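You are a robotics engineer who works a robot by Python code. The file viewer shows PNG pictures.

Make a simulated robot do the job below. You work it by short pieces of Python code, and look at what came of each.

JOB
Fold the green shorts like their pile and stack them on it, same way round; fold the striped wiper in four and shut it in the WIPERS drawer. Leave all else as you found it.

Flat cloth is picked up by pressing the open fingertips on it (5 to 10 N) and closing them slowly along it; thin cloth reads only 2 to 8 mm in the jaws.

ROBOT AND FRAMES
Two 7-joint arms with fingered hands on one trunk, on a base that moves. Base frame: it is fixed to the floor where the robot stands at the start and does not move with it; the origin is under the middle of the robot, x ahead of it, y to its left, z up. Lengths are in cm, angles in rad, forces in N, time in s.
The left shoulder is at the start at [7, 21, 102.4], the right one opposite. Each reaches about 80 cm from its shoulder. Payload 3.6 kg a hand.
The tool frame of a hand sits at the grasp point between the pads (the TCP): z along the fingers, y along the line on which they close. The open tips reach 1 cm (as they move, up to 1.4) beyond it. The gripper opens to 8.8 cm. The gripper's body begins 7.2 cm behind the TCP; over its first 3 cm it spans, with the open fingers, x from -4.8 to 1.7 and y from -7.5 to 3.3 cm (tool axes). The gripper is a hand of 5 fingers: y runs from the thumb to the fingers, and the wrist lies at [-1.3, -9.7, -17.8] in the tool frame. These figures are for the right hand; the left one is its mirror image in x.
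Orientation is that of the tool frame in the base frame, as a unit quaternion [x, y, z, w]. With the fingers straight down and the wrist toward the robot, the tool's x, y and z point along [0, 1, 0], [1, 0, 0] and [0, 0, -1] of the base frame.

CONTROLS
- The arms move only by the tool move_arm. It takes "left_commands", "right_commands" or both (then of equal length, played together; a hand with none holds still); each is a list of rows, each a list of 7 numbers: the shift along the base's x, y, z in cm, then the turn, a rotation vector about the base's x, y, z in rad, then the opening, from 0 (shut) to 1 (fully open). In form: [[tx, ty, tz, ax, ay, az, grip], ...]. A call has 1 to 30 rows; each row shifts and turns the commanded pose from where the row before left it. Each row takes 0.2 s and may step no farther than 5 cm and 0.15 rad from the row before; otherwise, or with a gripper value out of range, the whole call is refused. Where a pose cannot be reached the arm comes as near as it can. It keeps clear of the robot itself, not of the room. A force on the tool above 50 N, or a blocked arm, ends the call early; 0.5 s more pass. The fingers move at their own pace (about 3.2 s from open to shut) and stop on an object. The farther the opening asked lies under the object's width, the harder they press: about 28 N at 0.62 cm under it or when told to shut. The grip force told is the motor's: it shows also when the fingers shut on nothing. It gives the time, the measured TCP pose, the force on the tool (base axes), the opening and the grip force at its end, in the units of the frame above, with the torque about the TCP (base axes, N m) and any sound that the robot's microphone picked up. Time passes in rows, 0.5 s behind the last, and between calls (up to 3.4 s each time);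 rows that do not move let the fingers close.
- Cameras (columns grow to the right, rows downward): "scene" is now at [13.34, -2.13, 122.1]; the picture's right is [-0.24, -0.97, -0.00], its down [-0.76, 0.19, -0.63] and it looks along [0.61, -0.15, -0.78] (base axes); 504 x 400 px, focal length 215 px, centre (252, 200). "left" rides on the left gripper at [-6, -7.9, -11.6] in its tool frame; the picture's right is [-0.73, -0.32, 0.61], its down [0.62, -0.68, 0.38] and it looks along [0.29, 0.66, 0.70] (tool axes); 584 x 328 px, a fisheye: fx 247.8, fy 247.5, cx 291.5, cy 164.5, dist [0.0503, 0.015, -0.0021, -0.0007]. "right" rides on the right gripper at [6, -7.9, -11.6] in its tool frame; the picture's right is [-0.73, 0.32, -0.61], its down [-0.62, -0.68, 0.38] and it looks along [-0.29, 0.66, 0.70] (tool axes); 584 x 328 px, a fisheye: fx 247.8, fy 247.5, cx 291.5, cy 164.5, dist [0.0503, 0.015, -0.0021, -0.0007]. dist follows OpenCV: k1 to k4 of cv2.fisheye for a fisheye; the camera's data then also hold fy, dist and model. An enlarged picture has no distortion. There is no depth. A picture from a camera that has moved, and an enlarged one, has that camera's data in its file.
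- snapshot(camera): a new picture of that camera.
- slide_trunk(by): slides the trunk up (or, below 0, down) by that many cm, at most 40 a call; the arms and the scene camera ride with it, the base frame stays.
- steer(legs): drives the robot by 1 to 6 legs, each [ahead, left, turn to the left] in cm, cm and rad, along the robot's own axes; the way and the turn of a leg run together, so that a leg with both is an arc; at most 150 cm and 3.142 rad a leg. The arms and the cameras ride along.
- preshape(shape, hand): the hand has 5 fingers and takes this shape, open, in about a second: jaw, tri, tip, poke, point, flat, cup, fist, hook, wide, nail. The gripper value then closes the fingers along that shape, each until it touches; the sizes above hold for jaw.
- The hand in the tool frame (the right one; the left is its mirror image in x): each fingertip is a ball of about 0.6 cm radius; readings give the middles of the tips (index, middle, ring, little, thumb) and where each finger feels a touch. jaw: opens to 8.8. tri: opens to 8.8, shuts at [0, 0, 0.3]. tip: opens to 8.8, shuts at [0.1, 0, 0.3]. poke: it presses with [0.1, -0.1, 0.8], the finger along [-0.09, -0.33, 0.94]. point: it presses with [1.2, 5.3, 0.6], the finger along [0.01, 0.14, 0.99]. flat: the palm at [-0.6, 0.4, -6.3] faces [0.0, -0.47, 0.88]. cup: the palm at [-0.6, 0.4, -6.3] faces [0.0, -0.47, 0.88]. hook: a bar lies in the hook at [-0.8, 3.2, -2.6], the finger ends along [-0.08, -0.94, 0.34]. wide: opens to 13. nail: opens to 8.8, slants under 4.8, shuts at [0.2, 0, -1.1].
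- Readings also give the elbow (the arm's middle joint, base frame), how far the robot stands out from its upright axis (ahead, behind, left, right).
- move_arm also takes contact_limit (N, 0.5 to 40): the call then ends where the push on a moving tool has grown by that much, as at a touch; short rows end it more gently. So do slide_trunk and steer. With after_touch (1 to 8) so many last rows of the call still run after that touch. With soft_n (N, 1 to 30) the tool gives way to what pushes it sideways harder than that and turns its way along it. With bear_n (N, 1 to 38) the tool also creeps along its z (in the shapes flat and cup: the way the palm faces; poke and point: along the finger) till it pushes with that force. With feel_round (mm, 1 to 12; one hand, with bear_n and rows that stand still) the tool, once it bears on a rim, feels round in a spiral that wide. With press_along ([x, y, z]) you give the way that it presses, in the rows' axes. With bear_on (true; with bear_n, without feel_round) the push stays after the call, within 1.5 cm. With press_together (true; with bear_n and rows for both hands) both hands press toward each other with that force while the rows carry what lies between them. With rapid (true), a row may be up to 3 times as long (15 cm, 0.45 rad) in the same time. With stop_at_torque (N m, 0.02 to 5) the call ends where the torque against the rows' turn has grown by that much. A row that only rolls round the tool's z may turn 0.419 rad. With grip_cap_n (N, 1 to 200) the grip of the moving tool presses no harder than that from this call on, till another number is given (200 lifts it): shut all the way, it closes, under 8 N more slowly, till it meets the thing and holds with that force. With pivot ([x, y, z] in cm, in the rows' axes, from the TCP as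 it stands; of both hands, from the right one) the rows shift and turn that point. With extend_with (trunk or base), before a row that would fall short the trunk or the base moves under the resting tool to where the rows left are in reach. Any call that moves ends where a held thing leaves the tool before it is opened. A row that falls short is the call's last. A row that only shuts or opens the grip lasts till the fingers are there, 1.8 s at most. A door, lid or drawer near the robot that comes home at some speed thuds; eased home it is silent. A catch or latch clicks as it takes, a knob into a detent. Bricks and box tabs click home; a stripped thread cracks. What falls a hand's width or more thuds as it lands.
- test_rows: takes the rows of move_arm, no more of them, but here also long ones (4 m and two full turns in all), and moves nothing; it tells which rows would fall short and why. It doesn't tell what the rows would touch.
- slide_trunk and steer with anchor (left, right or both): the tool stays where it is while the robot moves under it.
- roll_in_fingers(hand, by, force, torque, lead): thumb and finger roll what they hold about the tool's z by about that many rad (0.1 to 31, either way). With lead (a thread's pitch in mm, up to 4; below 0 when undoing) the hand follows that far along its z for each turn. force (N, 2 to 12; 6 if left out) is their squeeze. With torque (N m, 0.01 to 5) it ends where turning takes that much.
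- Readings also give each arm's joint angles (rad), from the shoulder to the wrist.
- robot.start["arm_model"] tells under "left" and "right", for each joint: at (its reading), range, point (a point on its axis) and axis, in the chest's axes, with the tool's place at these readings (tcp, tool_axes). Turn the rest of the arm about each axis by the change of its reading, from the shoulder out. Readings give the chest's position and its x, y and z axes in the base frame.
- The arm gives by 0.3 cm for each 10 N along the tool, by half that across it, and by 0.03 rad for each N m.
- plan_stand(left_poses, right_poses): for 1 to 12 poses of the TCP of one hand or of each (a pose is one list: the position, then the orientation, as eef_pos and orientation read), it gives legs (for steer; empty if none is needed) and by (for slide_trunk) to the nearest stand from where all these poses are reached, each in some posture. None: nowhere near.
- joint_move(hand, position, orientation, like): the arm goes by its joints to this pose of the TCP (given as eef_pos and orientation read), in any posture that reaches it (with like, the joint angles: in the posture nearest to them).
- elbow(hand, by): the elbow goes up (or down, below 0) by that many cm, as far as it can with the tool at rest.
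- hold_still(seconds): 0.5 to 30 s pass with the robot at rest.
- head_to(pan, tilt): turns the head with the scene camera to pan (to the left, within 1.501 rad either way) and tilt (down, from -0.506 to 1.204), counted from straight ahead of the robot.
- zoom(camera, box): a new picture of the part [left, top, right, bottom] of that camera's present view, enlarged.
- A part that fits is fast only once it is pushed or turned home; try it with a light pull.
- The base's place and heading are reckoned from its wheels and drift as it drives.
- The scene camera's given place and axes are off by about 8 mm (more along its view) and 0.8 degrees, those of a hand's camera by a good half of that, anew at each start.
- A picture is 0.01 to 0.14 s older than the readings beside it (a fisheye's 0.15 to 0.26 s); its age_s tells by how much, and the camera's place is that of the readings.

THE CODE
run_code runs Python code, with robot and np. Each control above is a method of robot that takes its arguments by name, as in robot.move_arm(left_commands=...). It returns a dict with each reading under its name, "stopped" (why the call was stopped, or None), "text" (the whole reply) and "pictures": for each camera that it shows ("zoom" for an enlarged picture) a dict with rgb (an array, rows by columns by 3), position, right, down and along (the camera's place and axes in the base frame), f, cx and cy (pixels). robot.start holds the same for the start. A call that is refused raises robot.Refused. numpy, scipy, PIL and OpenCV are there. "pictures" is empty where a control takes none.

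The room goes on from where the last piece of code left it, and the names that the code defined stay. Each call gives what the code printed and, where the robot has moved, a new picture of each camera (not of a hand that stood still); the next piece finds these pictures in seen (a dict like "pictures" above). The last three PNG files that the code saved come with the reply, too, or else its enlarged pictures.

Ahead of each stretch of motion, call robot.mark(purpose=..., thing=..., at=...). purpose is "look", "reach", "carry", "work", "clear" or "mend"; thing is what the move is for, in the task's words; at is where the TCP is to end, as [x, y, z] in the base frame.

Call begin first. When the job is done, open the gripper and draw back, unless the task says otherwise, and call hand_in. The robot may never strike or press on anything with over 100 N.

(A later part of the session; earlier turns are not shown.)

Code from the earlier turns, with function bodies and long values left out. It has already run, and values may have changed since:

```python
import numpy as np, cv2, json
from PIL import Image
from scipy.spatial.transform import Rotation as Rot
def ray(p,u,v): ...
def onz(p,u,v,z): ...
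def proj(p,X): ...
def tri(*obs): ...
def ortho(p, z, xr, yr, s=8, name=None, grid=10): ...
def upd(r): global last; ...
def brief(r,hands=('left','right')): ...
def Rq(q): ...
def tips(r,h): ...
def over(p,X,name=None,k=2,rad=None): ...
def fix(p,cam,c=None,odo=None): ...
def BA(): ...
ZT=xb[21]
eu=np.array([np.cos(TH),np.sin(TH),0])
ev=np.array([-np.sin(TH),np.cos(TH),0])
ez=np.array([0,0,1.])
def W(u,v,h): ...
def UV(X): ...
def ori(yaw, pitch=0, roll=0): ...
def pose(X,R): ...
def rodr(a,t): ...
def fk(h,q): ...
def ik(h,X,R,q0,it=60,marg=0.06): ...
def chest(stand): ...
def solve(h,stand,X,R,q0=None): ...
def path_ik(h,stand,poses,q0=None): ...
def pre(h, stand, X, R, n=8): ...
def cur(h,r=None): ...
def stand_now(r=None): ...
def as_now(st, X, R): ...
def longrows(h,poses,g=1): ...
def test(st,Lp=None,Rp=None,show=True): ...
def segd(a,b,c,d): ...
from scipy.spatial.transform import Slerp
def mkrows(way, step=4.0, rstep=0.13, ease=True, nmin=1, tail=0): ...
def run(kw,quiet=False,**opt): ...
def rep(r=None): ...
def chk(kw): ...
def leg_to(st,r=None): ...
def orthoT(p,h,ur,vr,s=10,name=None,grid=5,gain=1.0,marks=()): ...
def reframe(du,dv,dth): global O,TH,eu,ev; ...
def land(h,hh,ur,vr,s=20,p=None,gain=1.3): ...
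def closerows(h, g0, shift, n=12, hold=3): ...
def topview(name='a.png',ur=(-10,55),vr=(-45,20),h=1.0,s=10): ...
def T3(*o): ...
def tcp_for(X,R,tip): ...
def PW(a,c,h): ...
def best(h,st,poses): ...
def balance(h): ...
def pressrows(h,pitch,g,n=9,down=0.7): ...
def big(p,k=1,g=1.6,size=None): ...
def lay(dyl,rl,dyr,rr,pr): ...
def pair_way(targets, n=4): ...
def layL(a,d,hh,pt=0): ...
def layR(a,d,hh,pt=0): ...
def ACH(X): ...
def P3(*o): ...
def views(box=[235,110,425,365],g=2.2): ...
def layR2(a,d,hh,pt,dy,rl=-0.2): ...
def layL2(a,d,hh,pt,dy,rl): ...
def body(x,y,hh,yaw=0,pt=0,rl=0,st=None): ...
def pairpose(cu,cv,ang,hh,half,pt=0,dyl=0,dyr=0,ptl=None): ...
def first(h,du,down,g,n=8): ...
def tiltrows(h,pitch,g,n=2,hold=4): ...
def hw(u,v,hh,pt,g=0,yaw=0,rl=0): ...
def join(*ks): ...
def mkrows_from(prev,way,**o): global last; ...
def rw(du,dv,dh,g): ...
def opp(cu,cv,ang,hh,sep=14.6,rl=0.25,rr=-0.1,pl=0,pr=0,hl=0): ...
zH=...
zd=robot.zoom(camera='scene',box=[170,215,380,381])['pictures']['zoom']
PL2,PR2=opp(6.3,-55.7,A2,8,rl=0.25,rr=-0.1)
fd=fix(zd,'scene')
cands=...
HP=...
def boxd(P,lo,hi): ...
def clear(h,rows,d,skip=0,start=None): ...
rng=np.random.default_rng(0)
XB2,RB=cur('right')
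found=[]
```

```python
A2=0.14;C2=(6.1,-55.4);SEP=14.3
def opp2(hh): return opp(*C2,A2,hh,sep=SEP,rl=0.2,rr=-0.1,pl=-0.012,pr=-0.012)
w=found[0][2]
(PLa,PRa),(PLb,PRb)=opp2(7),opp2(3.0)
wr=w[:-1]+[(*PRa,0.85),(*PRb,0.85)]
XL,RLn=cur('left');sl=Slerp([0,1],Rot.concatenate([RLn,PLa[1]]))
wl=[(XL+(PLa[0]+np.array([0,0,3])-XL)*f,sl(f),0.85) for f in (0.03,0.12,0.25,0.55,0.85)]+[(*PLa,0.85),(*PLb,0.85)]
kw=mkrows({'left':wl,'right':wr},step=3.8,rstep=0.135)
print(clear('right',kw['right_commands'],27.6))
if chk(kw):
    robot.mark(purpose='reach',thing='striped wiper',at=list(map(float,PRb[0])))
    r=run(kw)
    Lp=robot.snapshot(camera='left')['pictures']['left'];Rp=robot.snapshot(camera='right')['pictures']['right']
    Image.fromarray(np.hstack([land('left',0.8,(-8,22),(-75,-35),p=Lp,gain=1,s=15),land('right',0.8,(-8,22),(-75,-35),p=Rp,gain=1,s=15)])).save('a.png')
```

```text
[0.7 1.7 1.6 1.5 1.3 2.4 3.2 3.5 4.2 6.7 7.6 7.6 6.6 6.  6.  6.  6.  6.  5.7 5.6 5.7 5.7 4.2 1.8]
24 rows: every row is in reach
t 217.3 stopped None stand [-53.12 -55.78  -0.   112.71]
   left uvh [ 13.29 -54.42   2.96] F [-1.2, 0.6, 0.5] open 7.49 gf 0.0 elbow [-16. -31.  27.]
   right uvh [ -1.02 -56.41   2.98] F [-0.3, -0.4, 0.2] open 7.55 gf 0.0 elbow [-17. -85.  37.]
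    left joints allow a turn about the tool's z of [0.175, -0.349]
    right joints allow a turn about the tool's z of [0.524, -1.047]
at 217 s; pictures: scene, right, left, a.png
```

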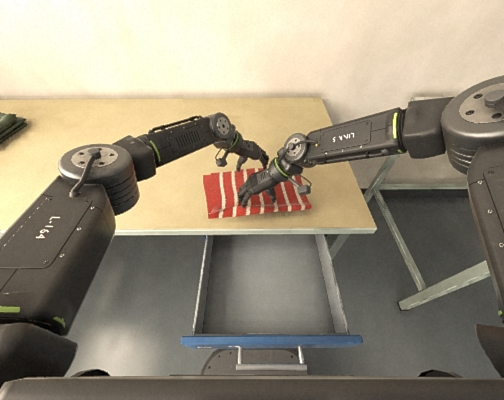

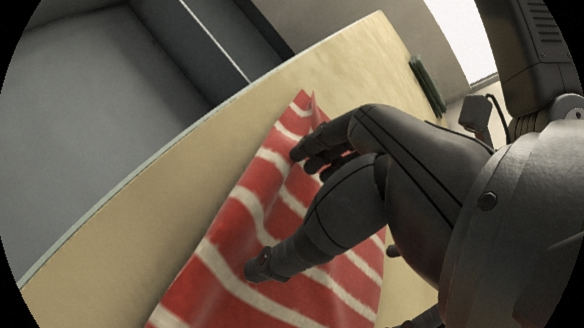

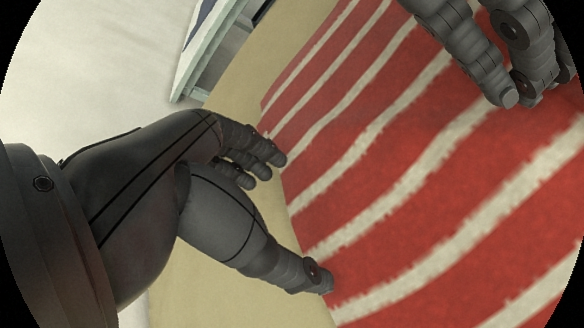

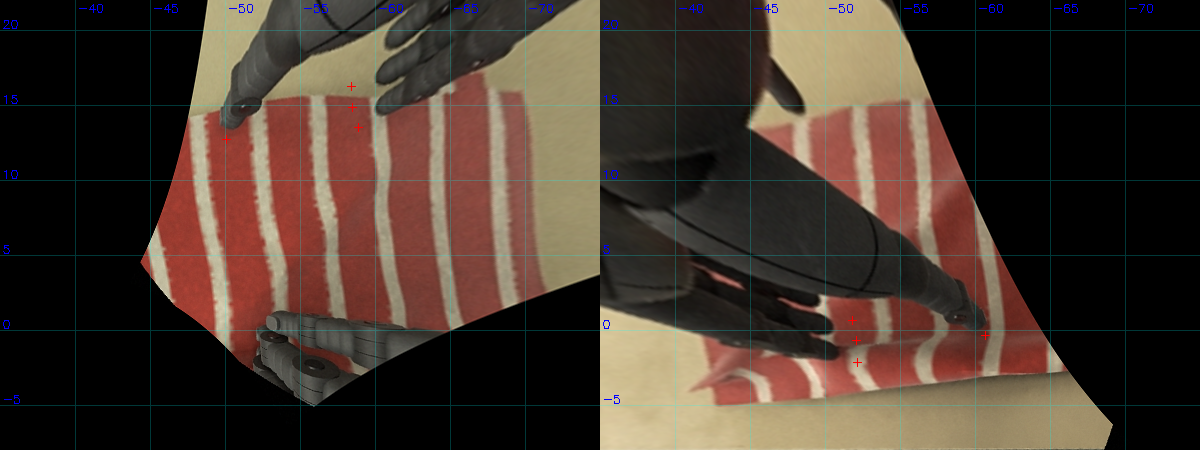

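```python
robot.mark(purpose='work',thing='striped wiper',at=list(map(float,W(-1,-56.4,1.5))))
kw=dict(left_commands=[rw(-0.6,-0.1,-0.8,0.85)]+[rw(0,0,0,0.85)]*8,right_commands=[rw(0,0,-0.8,0.85)]+[rw(0,0,0,0.85)]*8)
if chk(kw):
    r=run(kw,bear_n=7);balance('left');balance('right')
```

```text
9 rows: every row is in reach
t 219.8 stopped None stand [-53.12 -55.78  -0.   112.72]
   left uvh [ 12.79 -54.49   1.44] F [-1.1, 0.1, 6.5] open 7.55 gf 0.2 elbow [-16. -31.  26.]
   right uvh [ -0.95 -56.39   1.38] F [-1.4, -0.7, 7.5] open 7.58 gf 0.1 elbow [-17. -84.  36.]
    left_mean force [-1.47, 0.17, 3.95]
    right_mean force [-0.72, -0.52, 4.22]
    left joints allow a turn about the tool's z of [0.175, -0.349]
    right joints allow a turn about the tool's z of [0.524, -1.047]
left F tool [ 0.3 -0.2 -6.6] T tool [ 0.009  0.103 -0.047] centre of pressure along y (cm) -0.1 along x 1.6
right F tool [ 0.7 -0.3 -7.6] T tool [ 0.13  -0.026  0.017] centre of pressure along y (cm) -1.7 along x -0.3
at 220 s; pictures: scene, right, left
```

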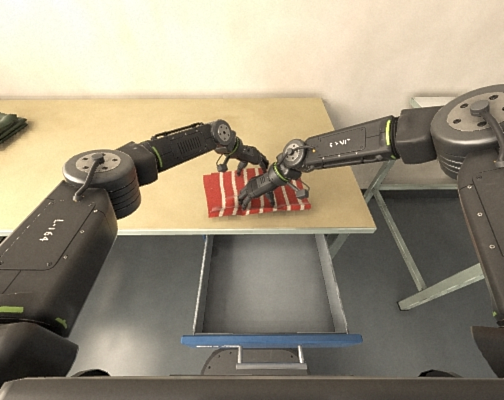

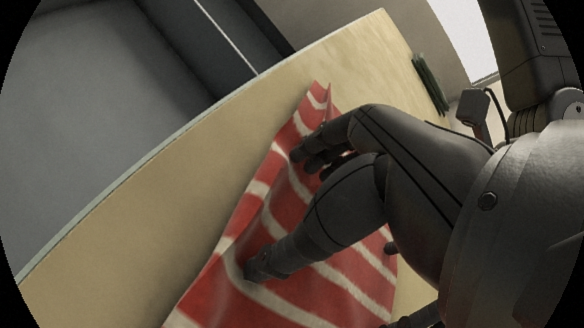

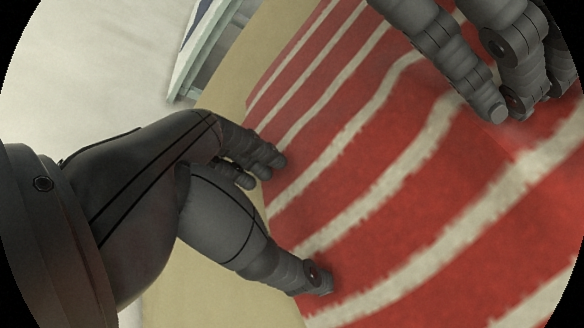

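```python
r=run(dict(left_commands=closerows('left',0.85,0,n=16,hold=3),right_commands=closerows('right',0.85,0,n=16,hold=3)),bear_n=6.5,grip_cap_n=16)
print(r['left_fingertips'],r['right_fingertips'])
za=robot.zoom(camera='left',box=[220,90,420,290])['pictures']['zoom']
zb=robot.zoom(camera='right',box=[184,100,384,300])['pictures']['zoom']
Image.fromarray(np.hstack([big(za,g=1.2),big(zb,g=1.2)])).save('a.png')
_=topview('b.png',ur=(-15,35),vr=(-85,-30),h=0.6,s=14)
```

```text
t 227.3 stopped None stand [-53.12 -55.78  -0.   112.71]
   left uvh [ 12.73 -54.54   1.62] F [-2.9, -0.5, 7.0] open 0.77 gf 16.2 elbow [-16. -31.  26.]
   right uvh [ -0.91 -56.45   1.47] F [1.0, 0.1, 6.5] open 0.9 gf 16.3 elbow [-17. -84.  36.]
    left_mean force [-1.46, 0.13, 6.61]
    right_mean force [-0.2, -0.31, 6.14]
    left joints allow a turn about the tool's z of [0.175, -0.349]
    right joints allow a turn about the tool's z of [0.524, -1.047]
[[-0.35, 1.05, 0.34], [1.0, 1.02, 0.26], [2.42, 0.7, -0.06], [3.48, 0.67, -0.95], [-0.01, -0.51, 0.12]] [[0.5, 1.02, 0.3], [-0.9, 1.0, 0.31], [-2.28, 0.7, 0.13], [-3.61, 0.75, -0.95], [0.0, -0.41, -0.06]]
at 227 s; pictures: scene, right, left, a.png, b.png
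```

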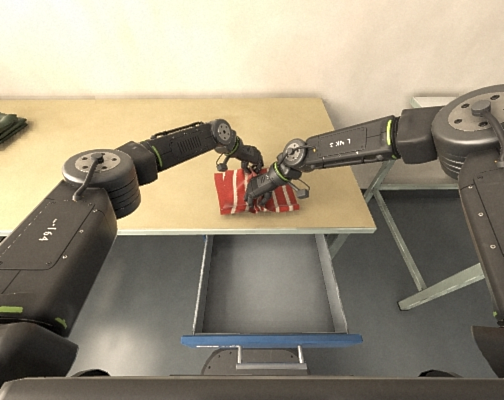

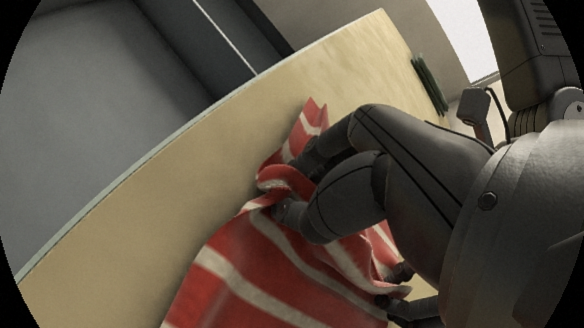

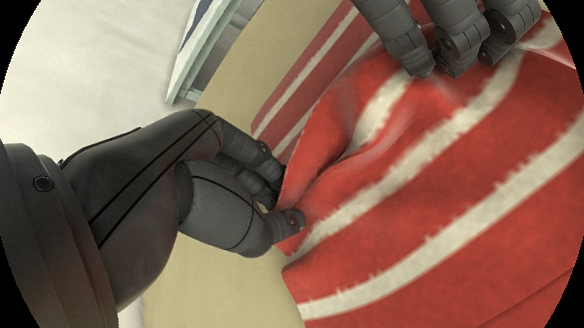

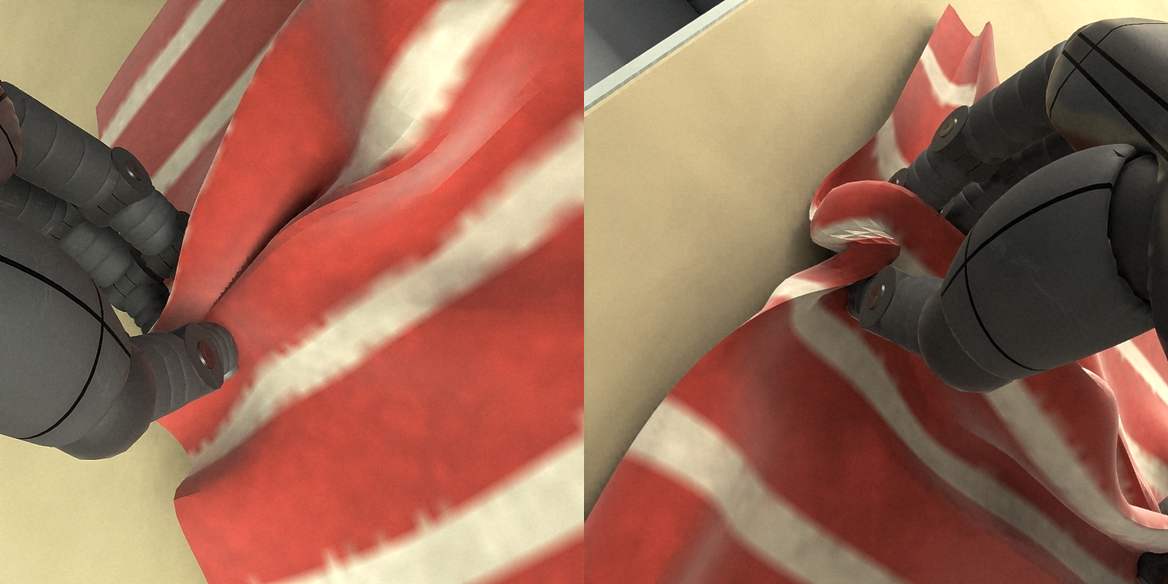

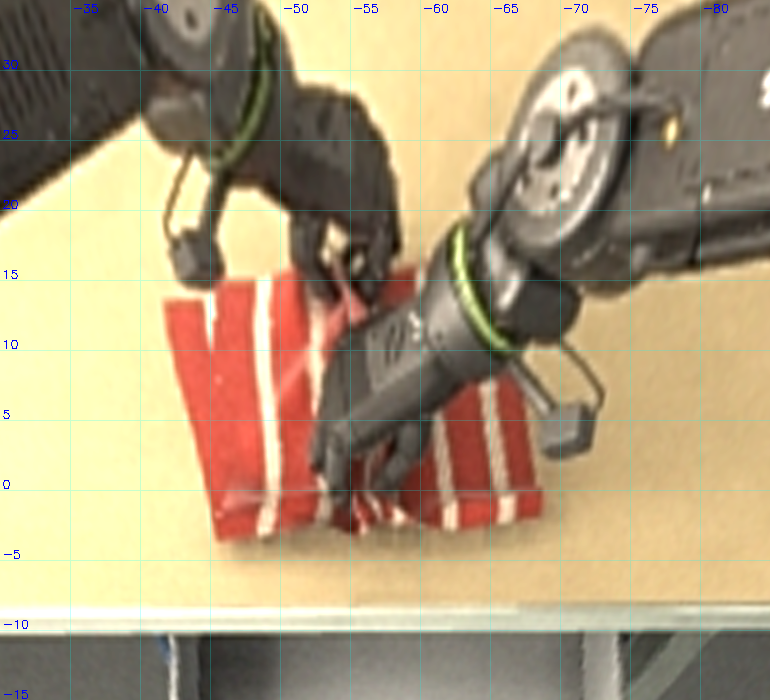

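```python
XL,RLn=cur('left');XR,RRn=cur('right')
way={'left':[(XL+7*ez-0.2*eu,RLn,0),(XL+16*ez-1.2*eu,RLn,0)],'right':[(XR+7*ez,RRn,0),(XR+16*ez-1.0*eu,RRn,0)]}
kw=mkrows(way,step=2.0,tail=1)
if chk(kw):
    robot.mark(purpose='work',thing='striped wiper',at=list(map(float,way['right'][-1][0])))
    r=run(kw)
    zc=robot.zoom(camera='scene',box=[195,110,321,210])['pictures']['zoom'];Image.fromarray(big(zc,2,1.1)).save('a.png')
```

```text
11 rows: every row is in reach
t 229.9 stopped None stand [-53.12 -55.78  -0.   112.62]
   left uvh [ 11.61 -54.49  17.22] F [-0.9, 0.1, -0.1] open 0.48 gf 16.0 elbow [-16. -28.  35.]
   right uvh [ -1.92 -56.42  17.12] F [-0.6, -0.2, -0.2] open 0.58 gf 16.3 elbow [-21. -86.  46.]
    left joints allow a turn about the tool's z of [0.349, -0.524]
    right joints allow a turn about the tool's z of [0.524, -0.873]
at 231 s; pictures: scene, right, left, a.png
```

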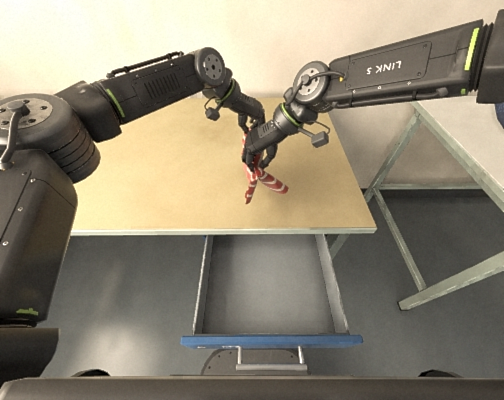

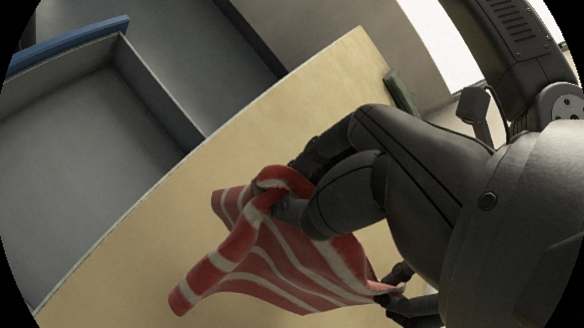

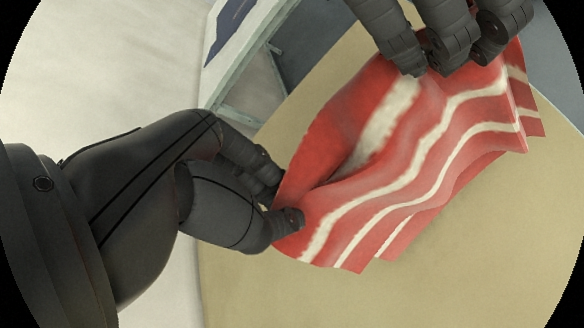

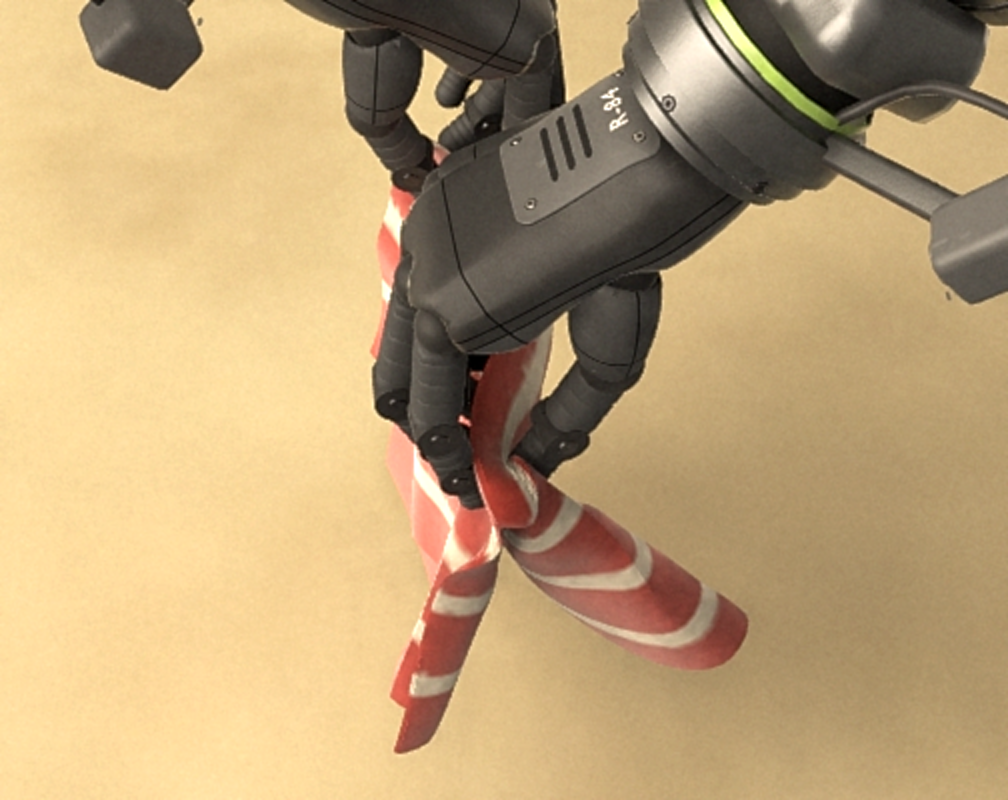

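```python
fz=fix(zc,'scene');Lf=fix(seen['left'],'left');Rf=fix(seen['right'],'right');sf=fix(seen['scene'],'scene')
print('left flap near tip',T3((fz,200,376),(Rf,212,193),(Lf,545,137)))
print('right flap near tip',T3((fz,367,322),(Rf,176,305)))
print('floor corner near-left',T3((sf,203,331),(Rf,110,63)),'rim corner',T3((sf,194,333),(Rf,122,33)))
for uv in ((110,63),(150,112),(185,152)):
    o,d=ray(Rf,*uv);t=((W(0,-41.55,0)-o)@ev)/(d@ev);print(uv,UV(o+t*d).round(1))
for uv in ((122,33),(165,85),(205,137)):
    o,d=ray(Rf,*uv);t=((W(0,-41.5,0)-o)@ev)/(d@ev);print('rim',uv,UV(o+t*d).round(1))
SEP=13.6;UC=-20.3
def dp(v,hh,pl,pr,uc=UC,ang=0.0,g=0,rl=0.2,rr=-0.03):
    a,b=opp(uc,v,ang,hh,sep=SEP,rl=rl,rr=rr,pl=pl,pr=pr);return (*a,g),(*b,g)
for pr in (0.45,0.35,0.25):
    seq=[dp(-60,17,0,pr/3,uc=-10,ang=0.07),dp(-65,14,-0.1,pr*0.7,uc=-19.5),dp(-68,5,-0.2,pr),dp(-67,-0.5,-0.2,pr),dp(-61.5,-4,-0.2,pr),dp(-57,-8,-0.15,pr),dp(-54.5,-11.5,-0.1,pr)]
    k=mkrows({'left':[s[0] for s in seq],'right':[s[1] for s in seq]},step=3)
    print(pr,end=' ');chk(k);print(clear('left',k['left_commands'],27.5),clear('right',k['right_commands'],27.5))
```

```text
left flap near tip (array([ -3.8, -52.9,   5.6]), [0.1, 0.2, 0.16])
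right flap near tip (array([ -0.6, -64. ,   7.7]), [0.24, 0.24])
floor corner near-left (array([-31.4, -42.3, -11.7]), [0.2, 0.2]) rim corner (array([-32.4, -41.1,  -5.4]), [0.27, 0.27])
(110, 63) [-32.5 -41.6 -13.3]
(150, 112) [-19.5 -41.6 -12.9]
(185, 152) [ -9.6 -41.5 -12.6]
rim (122, 33) [-31.6 -41.5  -4.5]
rim (165, 85) [-19.5 -41.5  -4.1]
rim (205, 137) [ -9.  -41.5  -4.8]
0.45 21 rows: right hand would fall short: row 9, 10, 11, 12, 14, 15, 19 (row 9: joint 3, 4 at its end (1 is at the shoulder); short by 1.3 cm and 0.017 rad; another posture of the arm reaches the last pose; with extend_with the robot looks for a place from which the rows are in reach)
[16.  15.9 15.9 15.9 15.8 15.7 15.3 14.6 13.9 12.9 10.7  8.   5.6  3.4  1.8  1.7  1.3  1.3  1.4  2.1  2.1] [15.9 15.8 15.8 16.  16.6 17.3 18.3 19.5 17.8 16.2 13.7 10.6  8.   5.9  5.2  5.1  5.1  4.4  3.7  3.7  3.7]
0.35 21 rows: right hand would fall short: row 9, 10, 11, 12, 14, 15, 16, 18, 19, 20, 21 (row 9: joint 3, 4 at its end (1 is at the shoulder); short by 1.7 cm and 0.017 rad; another posture of the arm reaches the last pose; with extend_with the robot looks for a place from which the rows are in reach)
[16.  15.9 15.9 15.9 15.8 15.7 15.3 14.6 13.9 12.9 10.7  8.   5.6  3.4  1.8  1.7  1.3  1.3  1.4  2.1  2.1] [15.9 15.8 15.9 16.1 16.6 17.4 18.4 19.6 17.9 16.3 13.8 10.8  8.1  6.   5.2  5.1  5.1  4.8  3.8  3.7  3.5]
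0.25 21 rows: right hand would fall short: row 9, 10, 11, 12, 14, 15, 16, 17, 18, 19, 20, 21 (row 9: joint 3, 4 at its end (1 is at the shoulder); short by 2.1 cm and 0.017 rad; another posture of the arm reaches the last pose; with extend_with the robot looks for a place from which the rows are in reach)
[16.  15.9 15.9 15.9 15.8 15.7 15.3 14.6 13.9 12.9 10.7  8.   5.6  3.4  1.8  1.7  1.3  1.3  1.4  2.1  2.1] [15.9 15.8 15.9 16.1 16.7 17.4 18.5 19.6 18.  16.4 14.  10.9  8.2  6.1  5.2  5.1  5.1  5.1  4.   3.7  3.1]
at 232 s; pictures: scene
```

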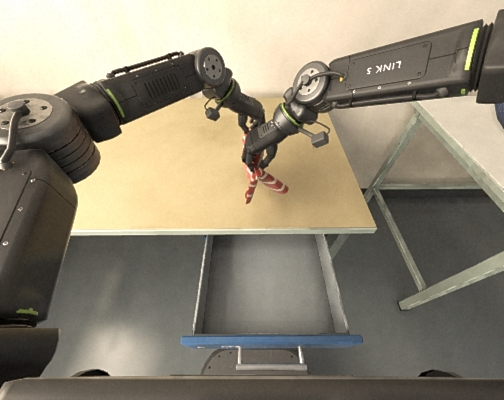

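```python
UC=-21.0
def layseq(pr): return [dp(-60,17,0,pr/3,uc=-10,ang=0.07),dp(-65,14.5,-0.1,pr*0.7,uc=-20),dp(-68,5.5,-0.2,pr),dp(-67,0,-0.2,pr),dp(-62,-3.3,-0.2,pr),dp(-57.5,-7.3,-0.15,pr),dp(-54.5,-10.6,-0.1,pr*0.8)]
def testfine(st,seq,**o):
    way={'left':[(*as_now(st,*s[0][:2]),s[0][2]) for s in seq],'right':[(*as_now(st,*s[1][:2]),s[1][2]) for s in seq]}
    return robot.test_rows(**mkrows(way,**o))['text'].split('\n')[0][:150]
for st in ((-60,-56,0,112.6),(-63,-56,0,112.6),(-63,-60,0,112.6),(-66,-58,0,112.6)):
    for pr in (0.45,0.35):
        print(st,pr,testfine(st,layseq(pr)+[dp(-49.5,-10.6,0,0.1)],step=3.2))
```

```text
(-60, -56, 0, 112.6) 0.45 right hand would fall short: row 10, 11, 12, 13, 14, 15, 16, 17 (row 10: joint 3, 7 at its end (1 is at the shoulder); short by 1.1 cm and 0.017 rad; 
(-60, -56, 0, 112.6) 0.35 right hand would fall short: row 11, 12, 13, 14, 15, 16, 17, 18 (row 11: joint 3, 7 at its end (1 is at the shoulder); short by 2.2 cm and 0.017 rad; 
(-63, -56, 0, 112.6) 0.45 every row is in reach
(-63, -56, 0, 112.6) 0.35 every row is in reach
(-63, -60, 0, 112.6) 0.45 right hand would fall short: row 10, 11, 13, 15, 16 (row 10: joint 3, 7 at its end (1 is at the shoulder); short by 1.2 cm and 0.017 rad; another post
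(-63, -60, 0, 112.6) 0.35 right hand would fall short: row 10, 11, 12, 14, 15 (row 10: joint 3, 7 at its end (1 is at the shoulder); short by 2.3 cm and 0.0 rad; another postur
(-66, -58, 0, 112.6) 0.45 every row is in reach
(-66, -58, 0, 112.6) 0.35 every row is in reach
at 232 s; pictures: scene
```

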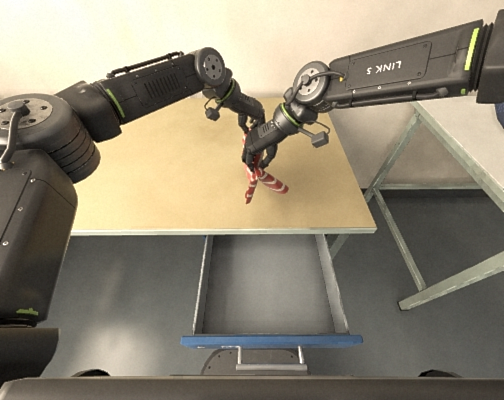

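```python
robot.mark(purpose='carry',thing='striped wiper',at=list(map(float,dp(-54.5,-10.6,0,0)[1][0])))
r=upd(robot.steer(legs=[leg_to((-65,-56.5,0.0))]));rep()
seq=[dp(-62,16,-0.05,0.25,uc=-16,ang=0.05),dp(-65.5,12.5,-0.12,0.4,uc=-21),dp(-67.5,5.5,-0.2,0.45)]
kw=mkrows({'left':[s[0] for s in seq],'right':[s[1] for s in seq]},step=2.5,tail=1)
if chk(kw):
    r=run(kw)
    zc=robot.zoom(camera='scene',box=[180,150,370,300])['pictures']['zoom'];Image.fromarray(big(zc,2,1.2)).save('a.png')
```

```text
t 234.1 stopped None stand [-64.52 -56.29   0.   112.62]
   left uvh [ -0.11 -55.04  17.28] F [-1.1, -0.4, 0.4] open 0.48 gf 15.5 elbow [-28. -28.  35.]
   right uvh [-13.63 -56.99  17.14] F [0.1, -0.7, 0.2] open 0.58 gf 15.9 elbow [-32. -87.  46.]
13 rows: every row is in reach
t 237.6 stopped None stand [-64.52 -56.29   0.   112.59]
   left uvh [-13.55 -67.53   5.47] F [-0.8, 0.6, 1.6] open 0.48 gf 15.6 elbow [-27. -29.  30.]
   right uvh [-27.09 -67.54   5.43] F [-0.7, 0.3, -0.9] open 0.26 gf 16.3 elbow [-34. -87.  48.]
    left joints allow a turn about the tool's z of [1.396, 0.0]
    right joints allow a turn about the tool's z of [0.0, -1.047]
at 238 s; pictures: scene, right, left, a.png
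```

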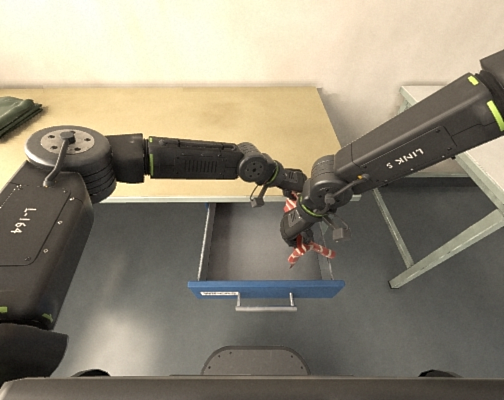

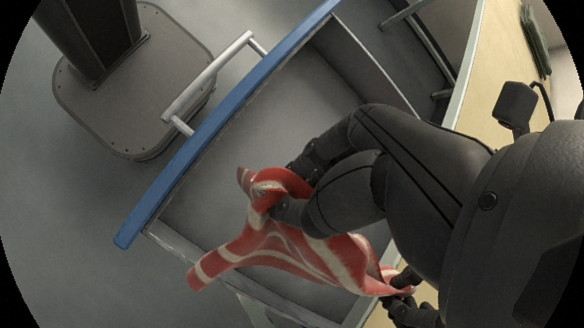

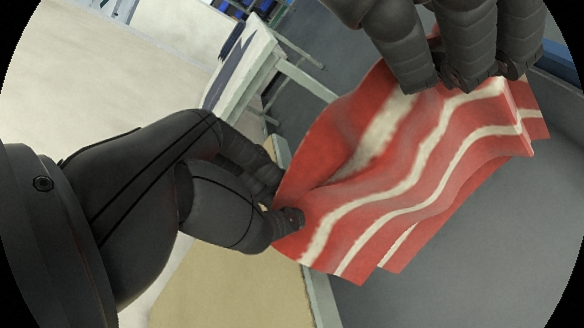

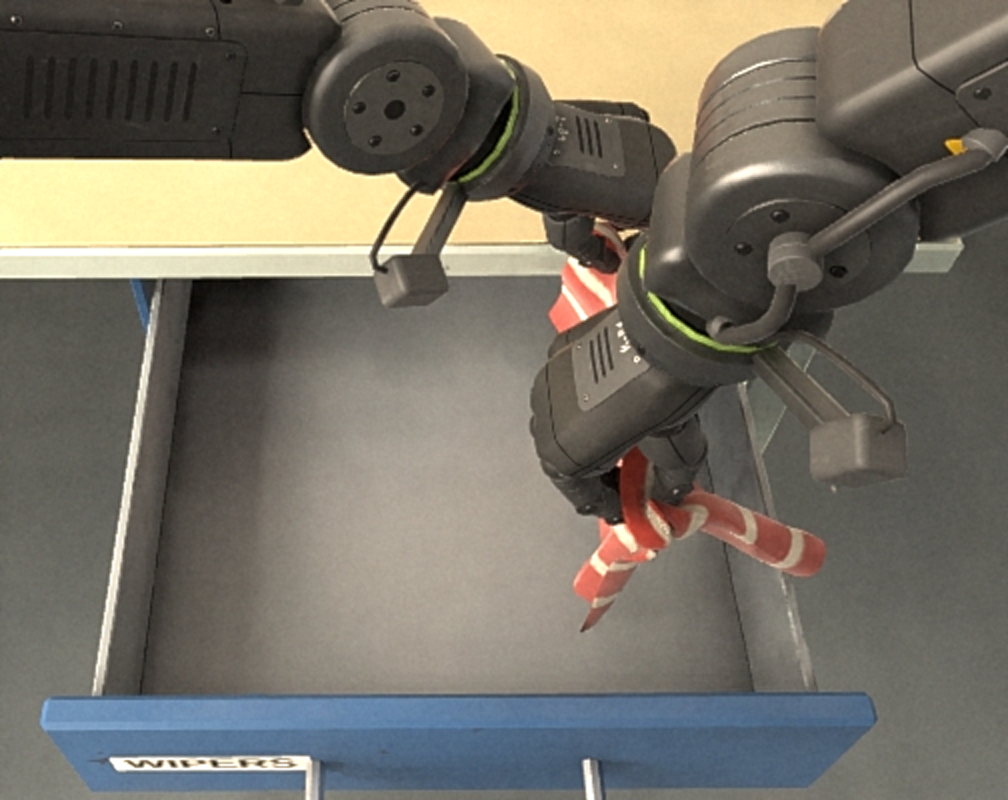

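```python
fz=fix(zc,'scene');Lf=fix(seen['left'],'left');Rf=fix(seen['right'],'right')
print('left flap near tip',T3((fz,291,315),(Rf,238,168),(Lf,550,138)))
print('right flap near tip',T3((fz,410,280),(Rf,192,282)))
print('table edge',[UV(onz(fz,u/2,v/2,ZT+0.2)).round(1) for u,v in ((50,247),(500,246),(955,239))])
print('panel top back edge',[UV(onz(fz,u/2,v/2,ZT-3.4)).round(1) for u,v in ((48,699),(868,694))])
print('rims',[UV(onz(fz,u/2,v/2,ZT-4.7)).round(1) for u,v in ((104,695),(163,282),(806,690),(742,385))])
print('floor right',T3((fz,376,346),(Rf,160,218)))
```

```text
left flap near tip (array([-28.7, -65.6,  -6.3]), [0.09, 0.1, 0.14])
right flap near tip (array([-26.6, -77.1,  -2.3]), [0.24, 0.24])
table edge [array([ -8.2, -35.6,   0.2]), array([ -8.2, -62.2,   0.2]), array([ -7.7, -89.1,   0.2])]
panel top back edge [array([-33.2, -39.3,  -3.4]), array([-33. , -78.5,  -3.4])]
rims [array([-32.6, -41.7,  -4.7]), array([ -7. , -41.4,  -4.7]), array([-32.4, -76.1,  -4.7]), array([-14.7, -76.3,  -4.7])]
floor right (array([-31.7, -74.5,  -7.3]), [0.27, 0.27])
at 238 s; pictures: none, as the robot has not moved
```

```python
UC=-20.5
def dq(v,hh,pl,pr,g=0): return dp(v,hh,pl,pr,uc=UC,g=g)
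seq=[dq(-68.3,0.5,-0.2,0.48),dq(-67,-1.8,-0.2,0.5),dq(-62.5,-3.8,-0.2,0.5)]
kw=mkrows({'left':[s[0] for s in seq],'right':[s[1] for s in seq]},step=1.6)
print(clear('left',kw['left_commands'],27.5),clear('right',kw['right_commands'],27.5))
if chk(kw):
    r=run(kw)
    zc=robot.zoom(camera='scene',box=[180,150,370,300])['pictures']['zoom'];Image.fromarray(big(zc,2,1.2)).save('a.png')
```

```text
[5.6 4.4 3.5 2.5 1.9 1.9 1.8 1.6 1.5] [7.9 6.7 5.8 5.1 4.9 4.9 4.9 4.9 4.9]
9 rows: every row is in reach
t 241.3 stopped None stand [-64.52 -56.29   0.   112.61]
   left uvh [-13.68 -62.49  -3.8 ] F [-1.1, -0.1, 0.4] open 0.48 gf 16.1 elbow [-29. -26.  23.]
   right uvh [-27.34 -62.48  -3.73] F [-1.2, -0.4, -1.4] open 0.19 gf 15.6 elbow [-33. -91.  19.]
    left joints allow a turn about the tool's z of [2.269, 0.0]
    right joints allow a turn about the tool's z of [0.0, -1.047]
at 241 s; pictures: scene, right, left, a.png
```

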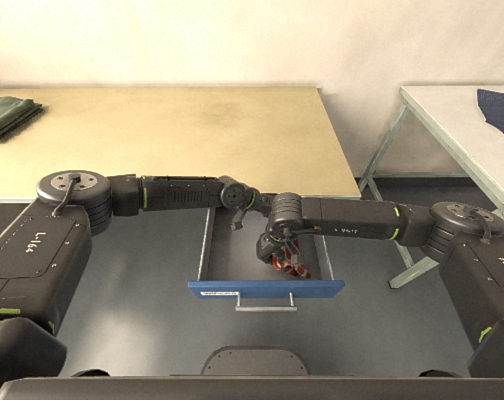

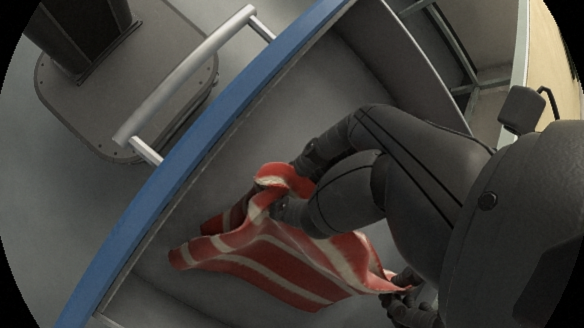

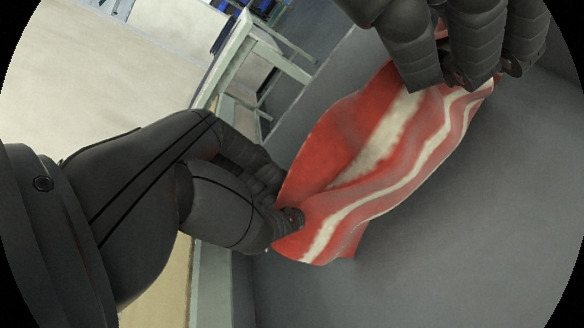

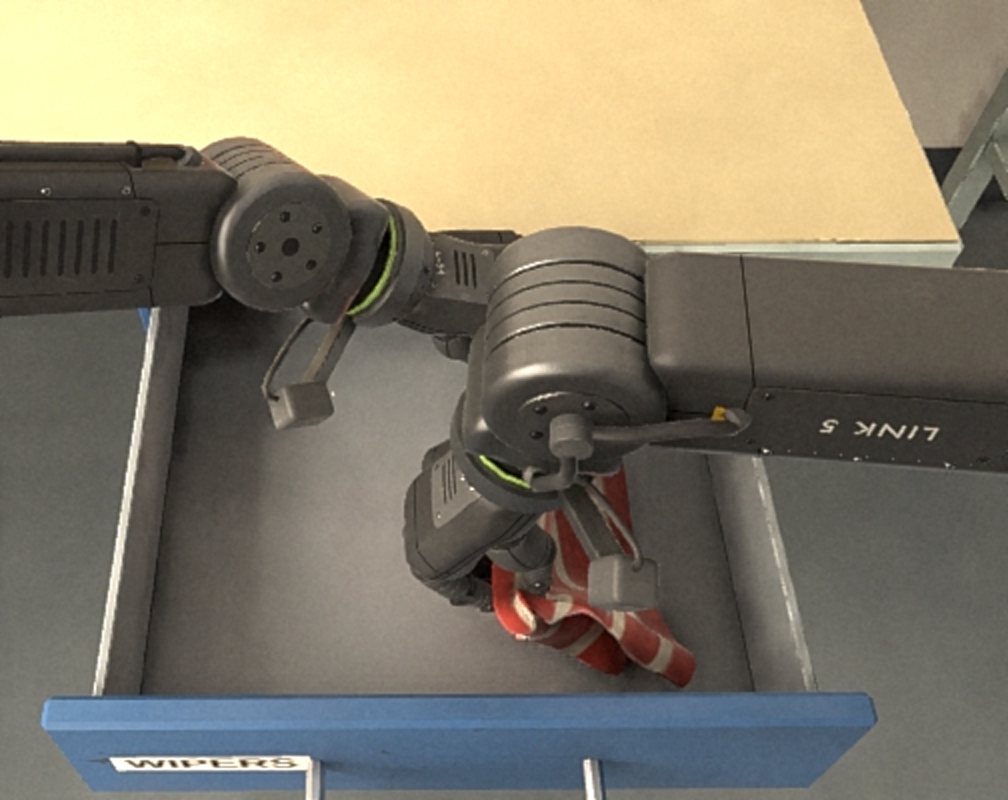

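```python
rep()
seq=[dq(-58.5,-7.2,-0.15,0.45), dq(-55.3,-10.8,-0.1,0.36)]
kw=mkrows({'left':[s[0] for s in seq],'right':[s[1] for s in seq]},step=1.6)
print(len(kw['left_commands']))
print(chk(kw))
print(clear('left',kw['left_commands'],27.5), clear('right',kw['right_commands'],27.5))
from PIL import Image
for c in ('scene','left','right'):
    p=robot.snapshot(camera=c)['pictures'][c]
    Image.fromarray(p['rgb']).resize((p['rgb'].shape[1]*2,p['rgb'].shape[0]*2),Image.LANCZOS).save(f'/tmp/c_{c}.png')
```

```text
t 241.3 stopped None stand [-64.52 -56.29   0.   112.61]
   left uvh [-13.68 -62.49  -3.8 ] F [-1.1, -0.1, 0.4] open 0.48 gf 16.1 elbow [-29. -26.  23.]
   right uvh [-27.34 -62.48  -3.73] F [-1.2, -0.4, -1.4] open 0.19 gf 15.6 elbow [-33. -91.  19.]
    left joints allow a turn about the tool's z of [2.269, 0.0]
    right joints allow a turn about the tool's z of [0.0, -1.047]
8
8 rows: every row is in reach
True
[1.5 1.5 1.5 1.5 1.7 2.3 2.3 2.3] [4.9 4.6 4.1 3.7 3.5 3.5 3.5 3.5]
at 241 s; pictures: scene, c_scene.png, c_left.png, c_right.png
```

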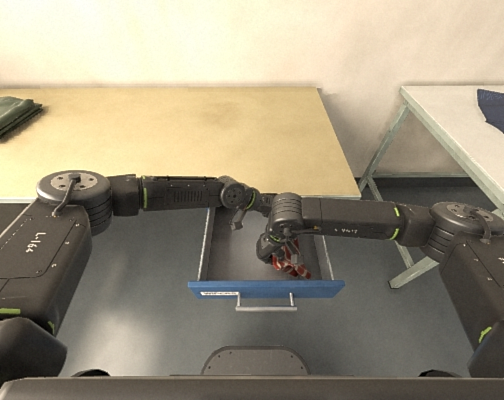

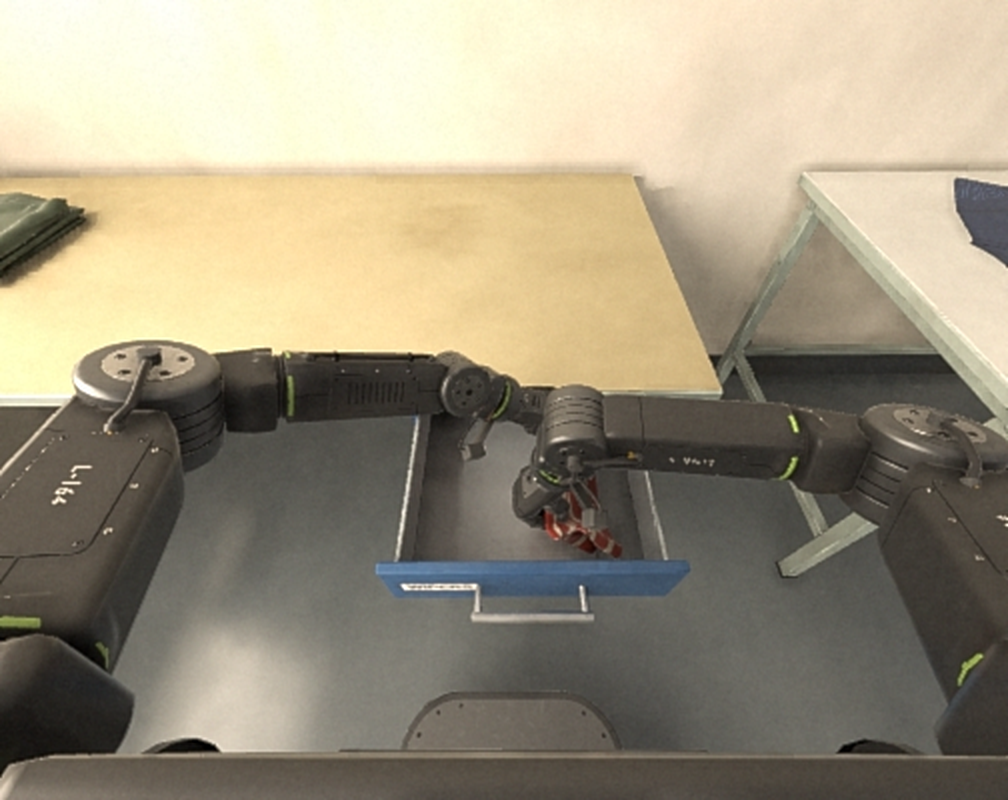

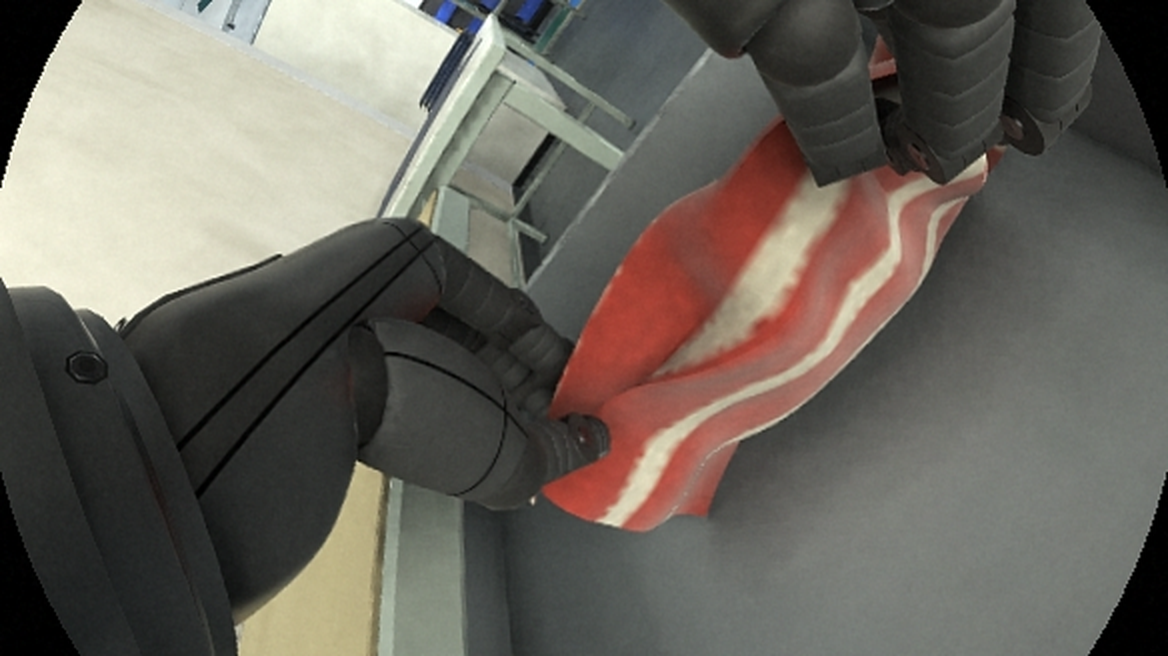

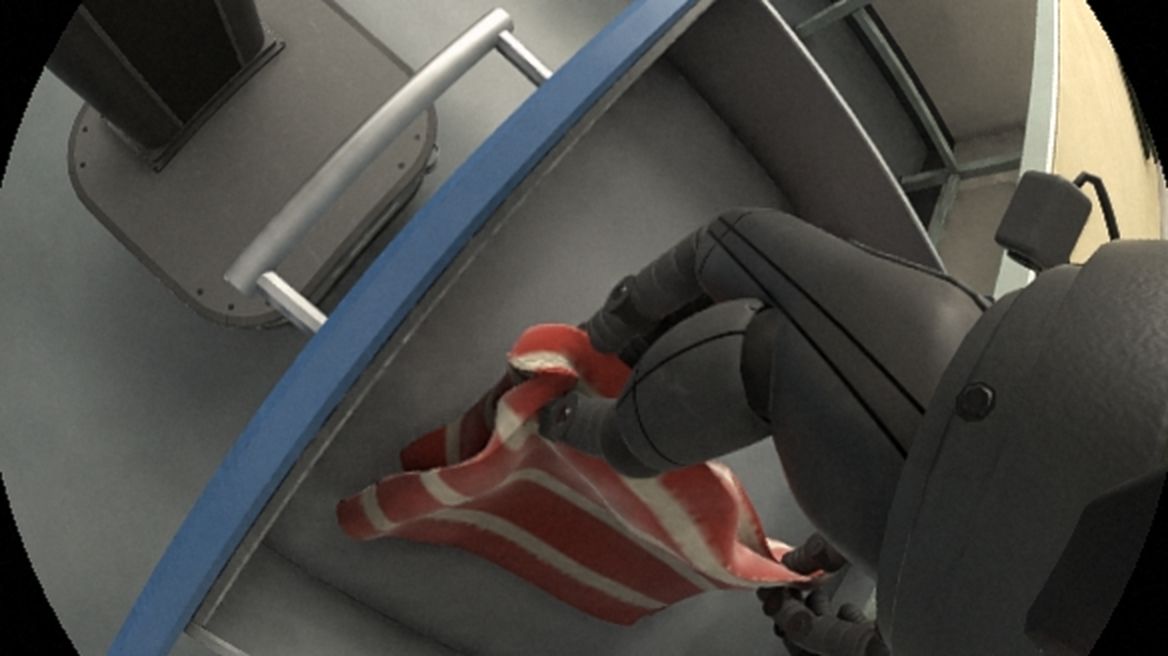

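```python
robot.mark(purpose='carry',thing='striped wiper',at=[float(x) for x in seq[-1][1][0]])
r=run(kw)
for c in ('left','right'):
    p=robot.snapshot(camera=c)['pictures'][c]
    Image.fromarray(big(p,2,1.3)).save(f'/tmp/c_{c}.png')
```

```text
t 243.6 stopped None stand [-64.52 -56.29   0.   112.61]
   left uvh [-13.71 -55.22 -10.8 ] F [-0.6, 0.0, 1.2] open 0.48 gf 16.1 elbow [-31. -23.  20.]
   right uvh [-27.29 -55.25 -10.78] F [-0.1, 0.0, 0.0] open 0.19 gf 16.3 elbow [-33. -86.  14.]
    left joints allow a turn about the tool's z of [2.443, 0.0]
    right joints allow a turn about the tool's z of [0.175, -1.047]
at 244 s; pictures: scene, right, left, c_left.png, c_right.png
```

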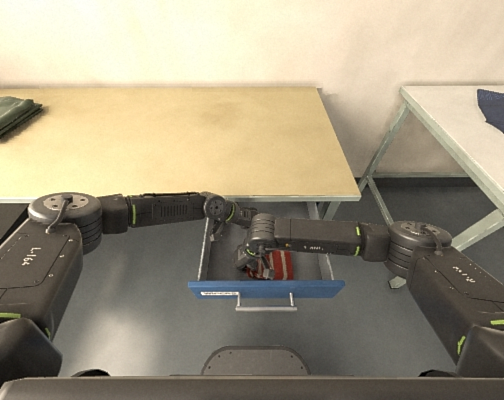

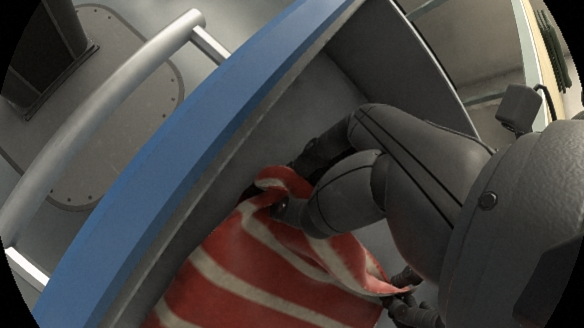

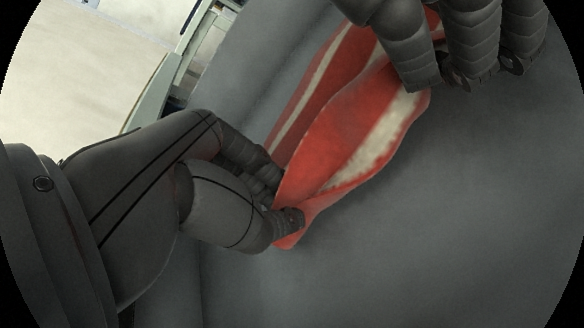

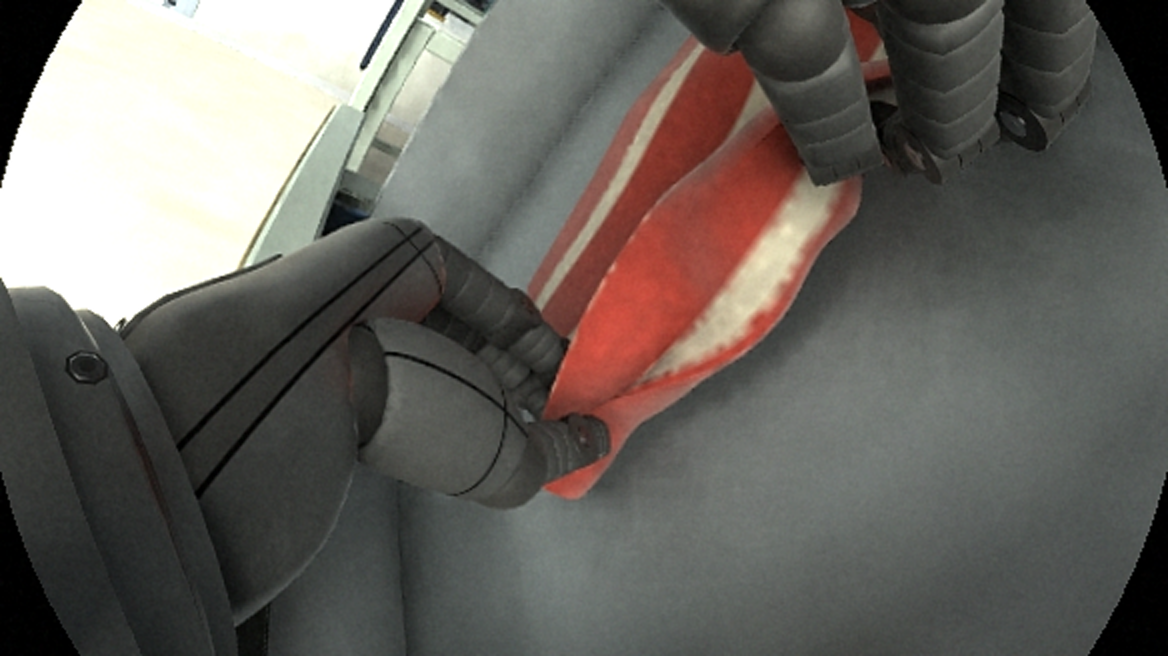

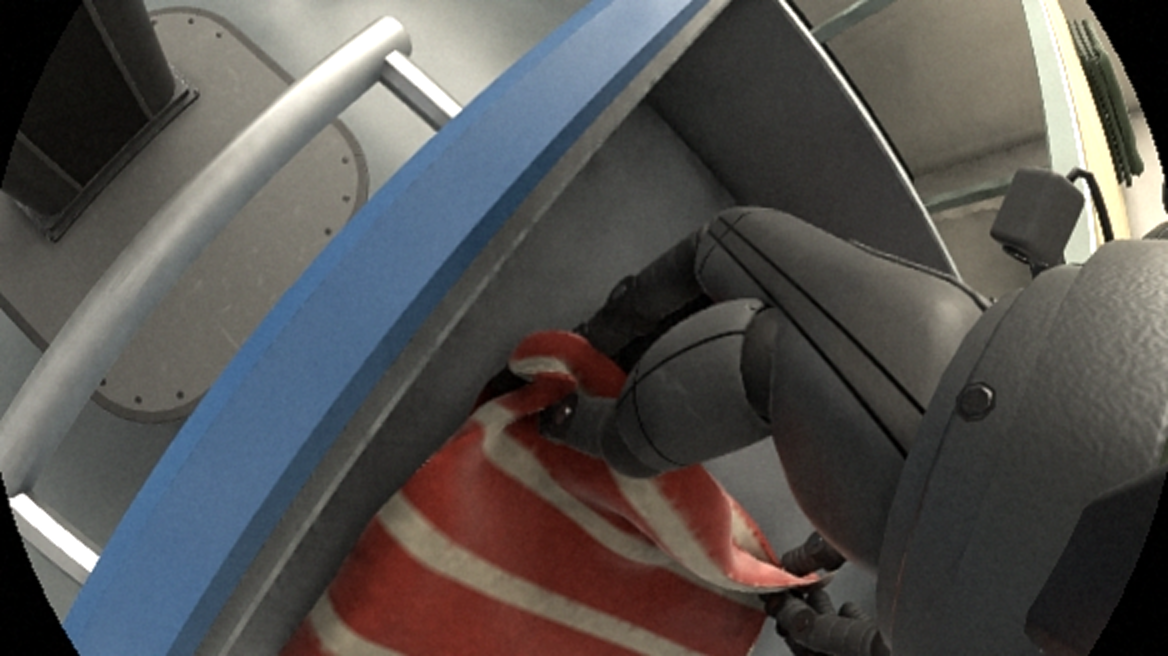

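```python
z=robot.zoom(camera='scene',box=[215,225,315,305])['pictures']['zoom']
Image.fromarray(big(z,2,1.6)).save('/tmp/z1.png')
z2=robot.zoom(camera='left',box=[240,0,480,270])['pictures']['zoom']
Image.fromarray(big(z2,2,1.3)).save('/tmp/z2.png')
z3=robot.zoom(camera='right',box=[120,140,440,328])['pictures']['zoom']
Image.fromarray(big(z3,2,1.5)).save('/tmp/z3.png')
```

```text
at 244 s; pictures: z1.png, z2.png, z3.png
```

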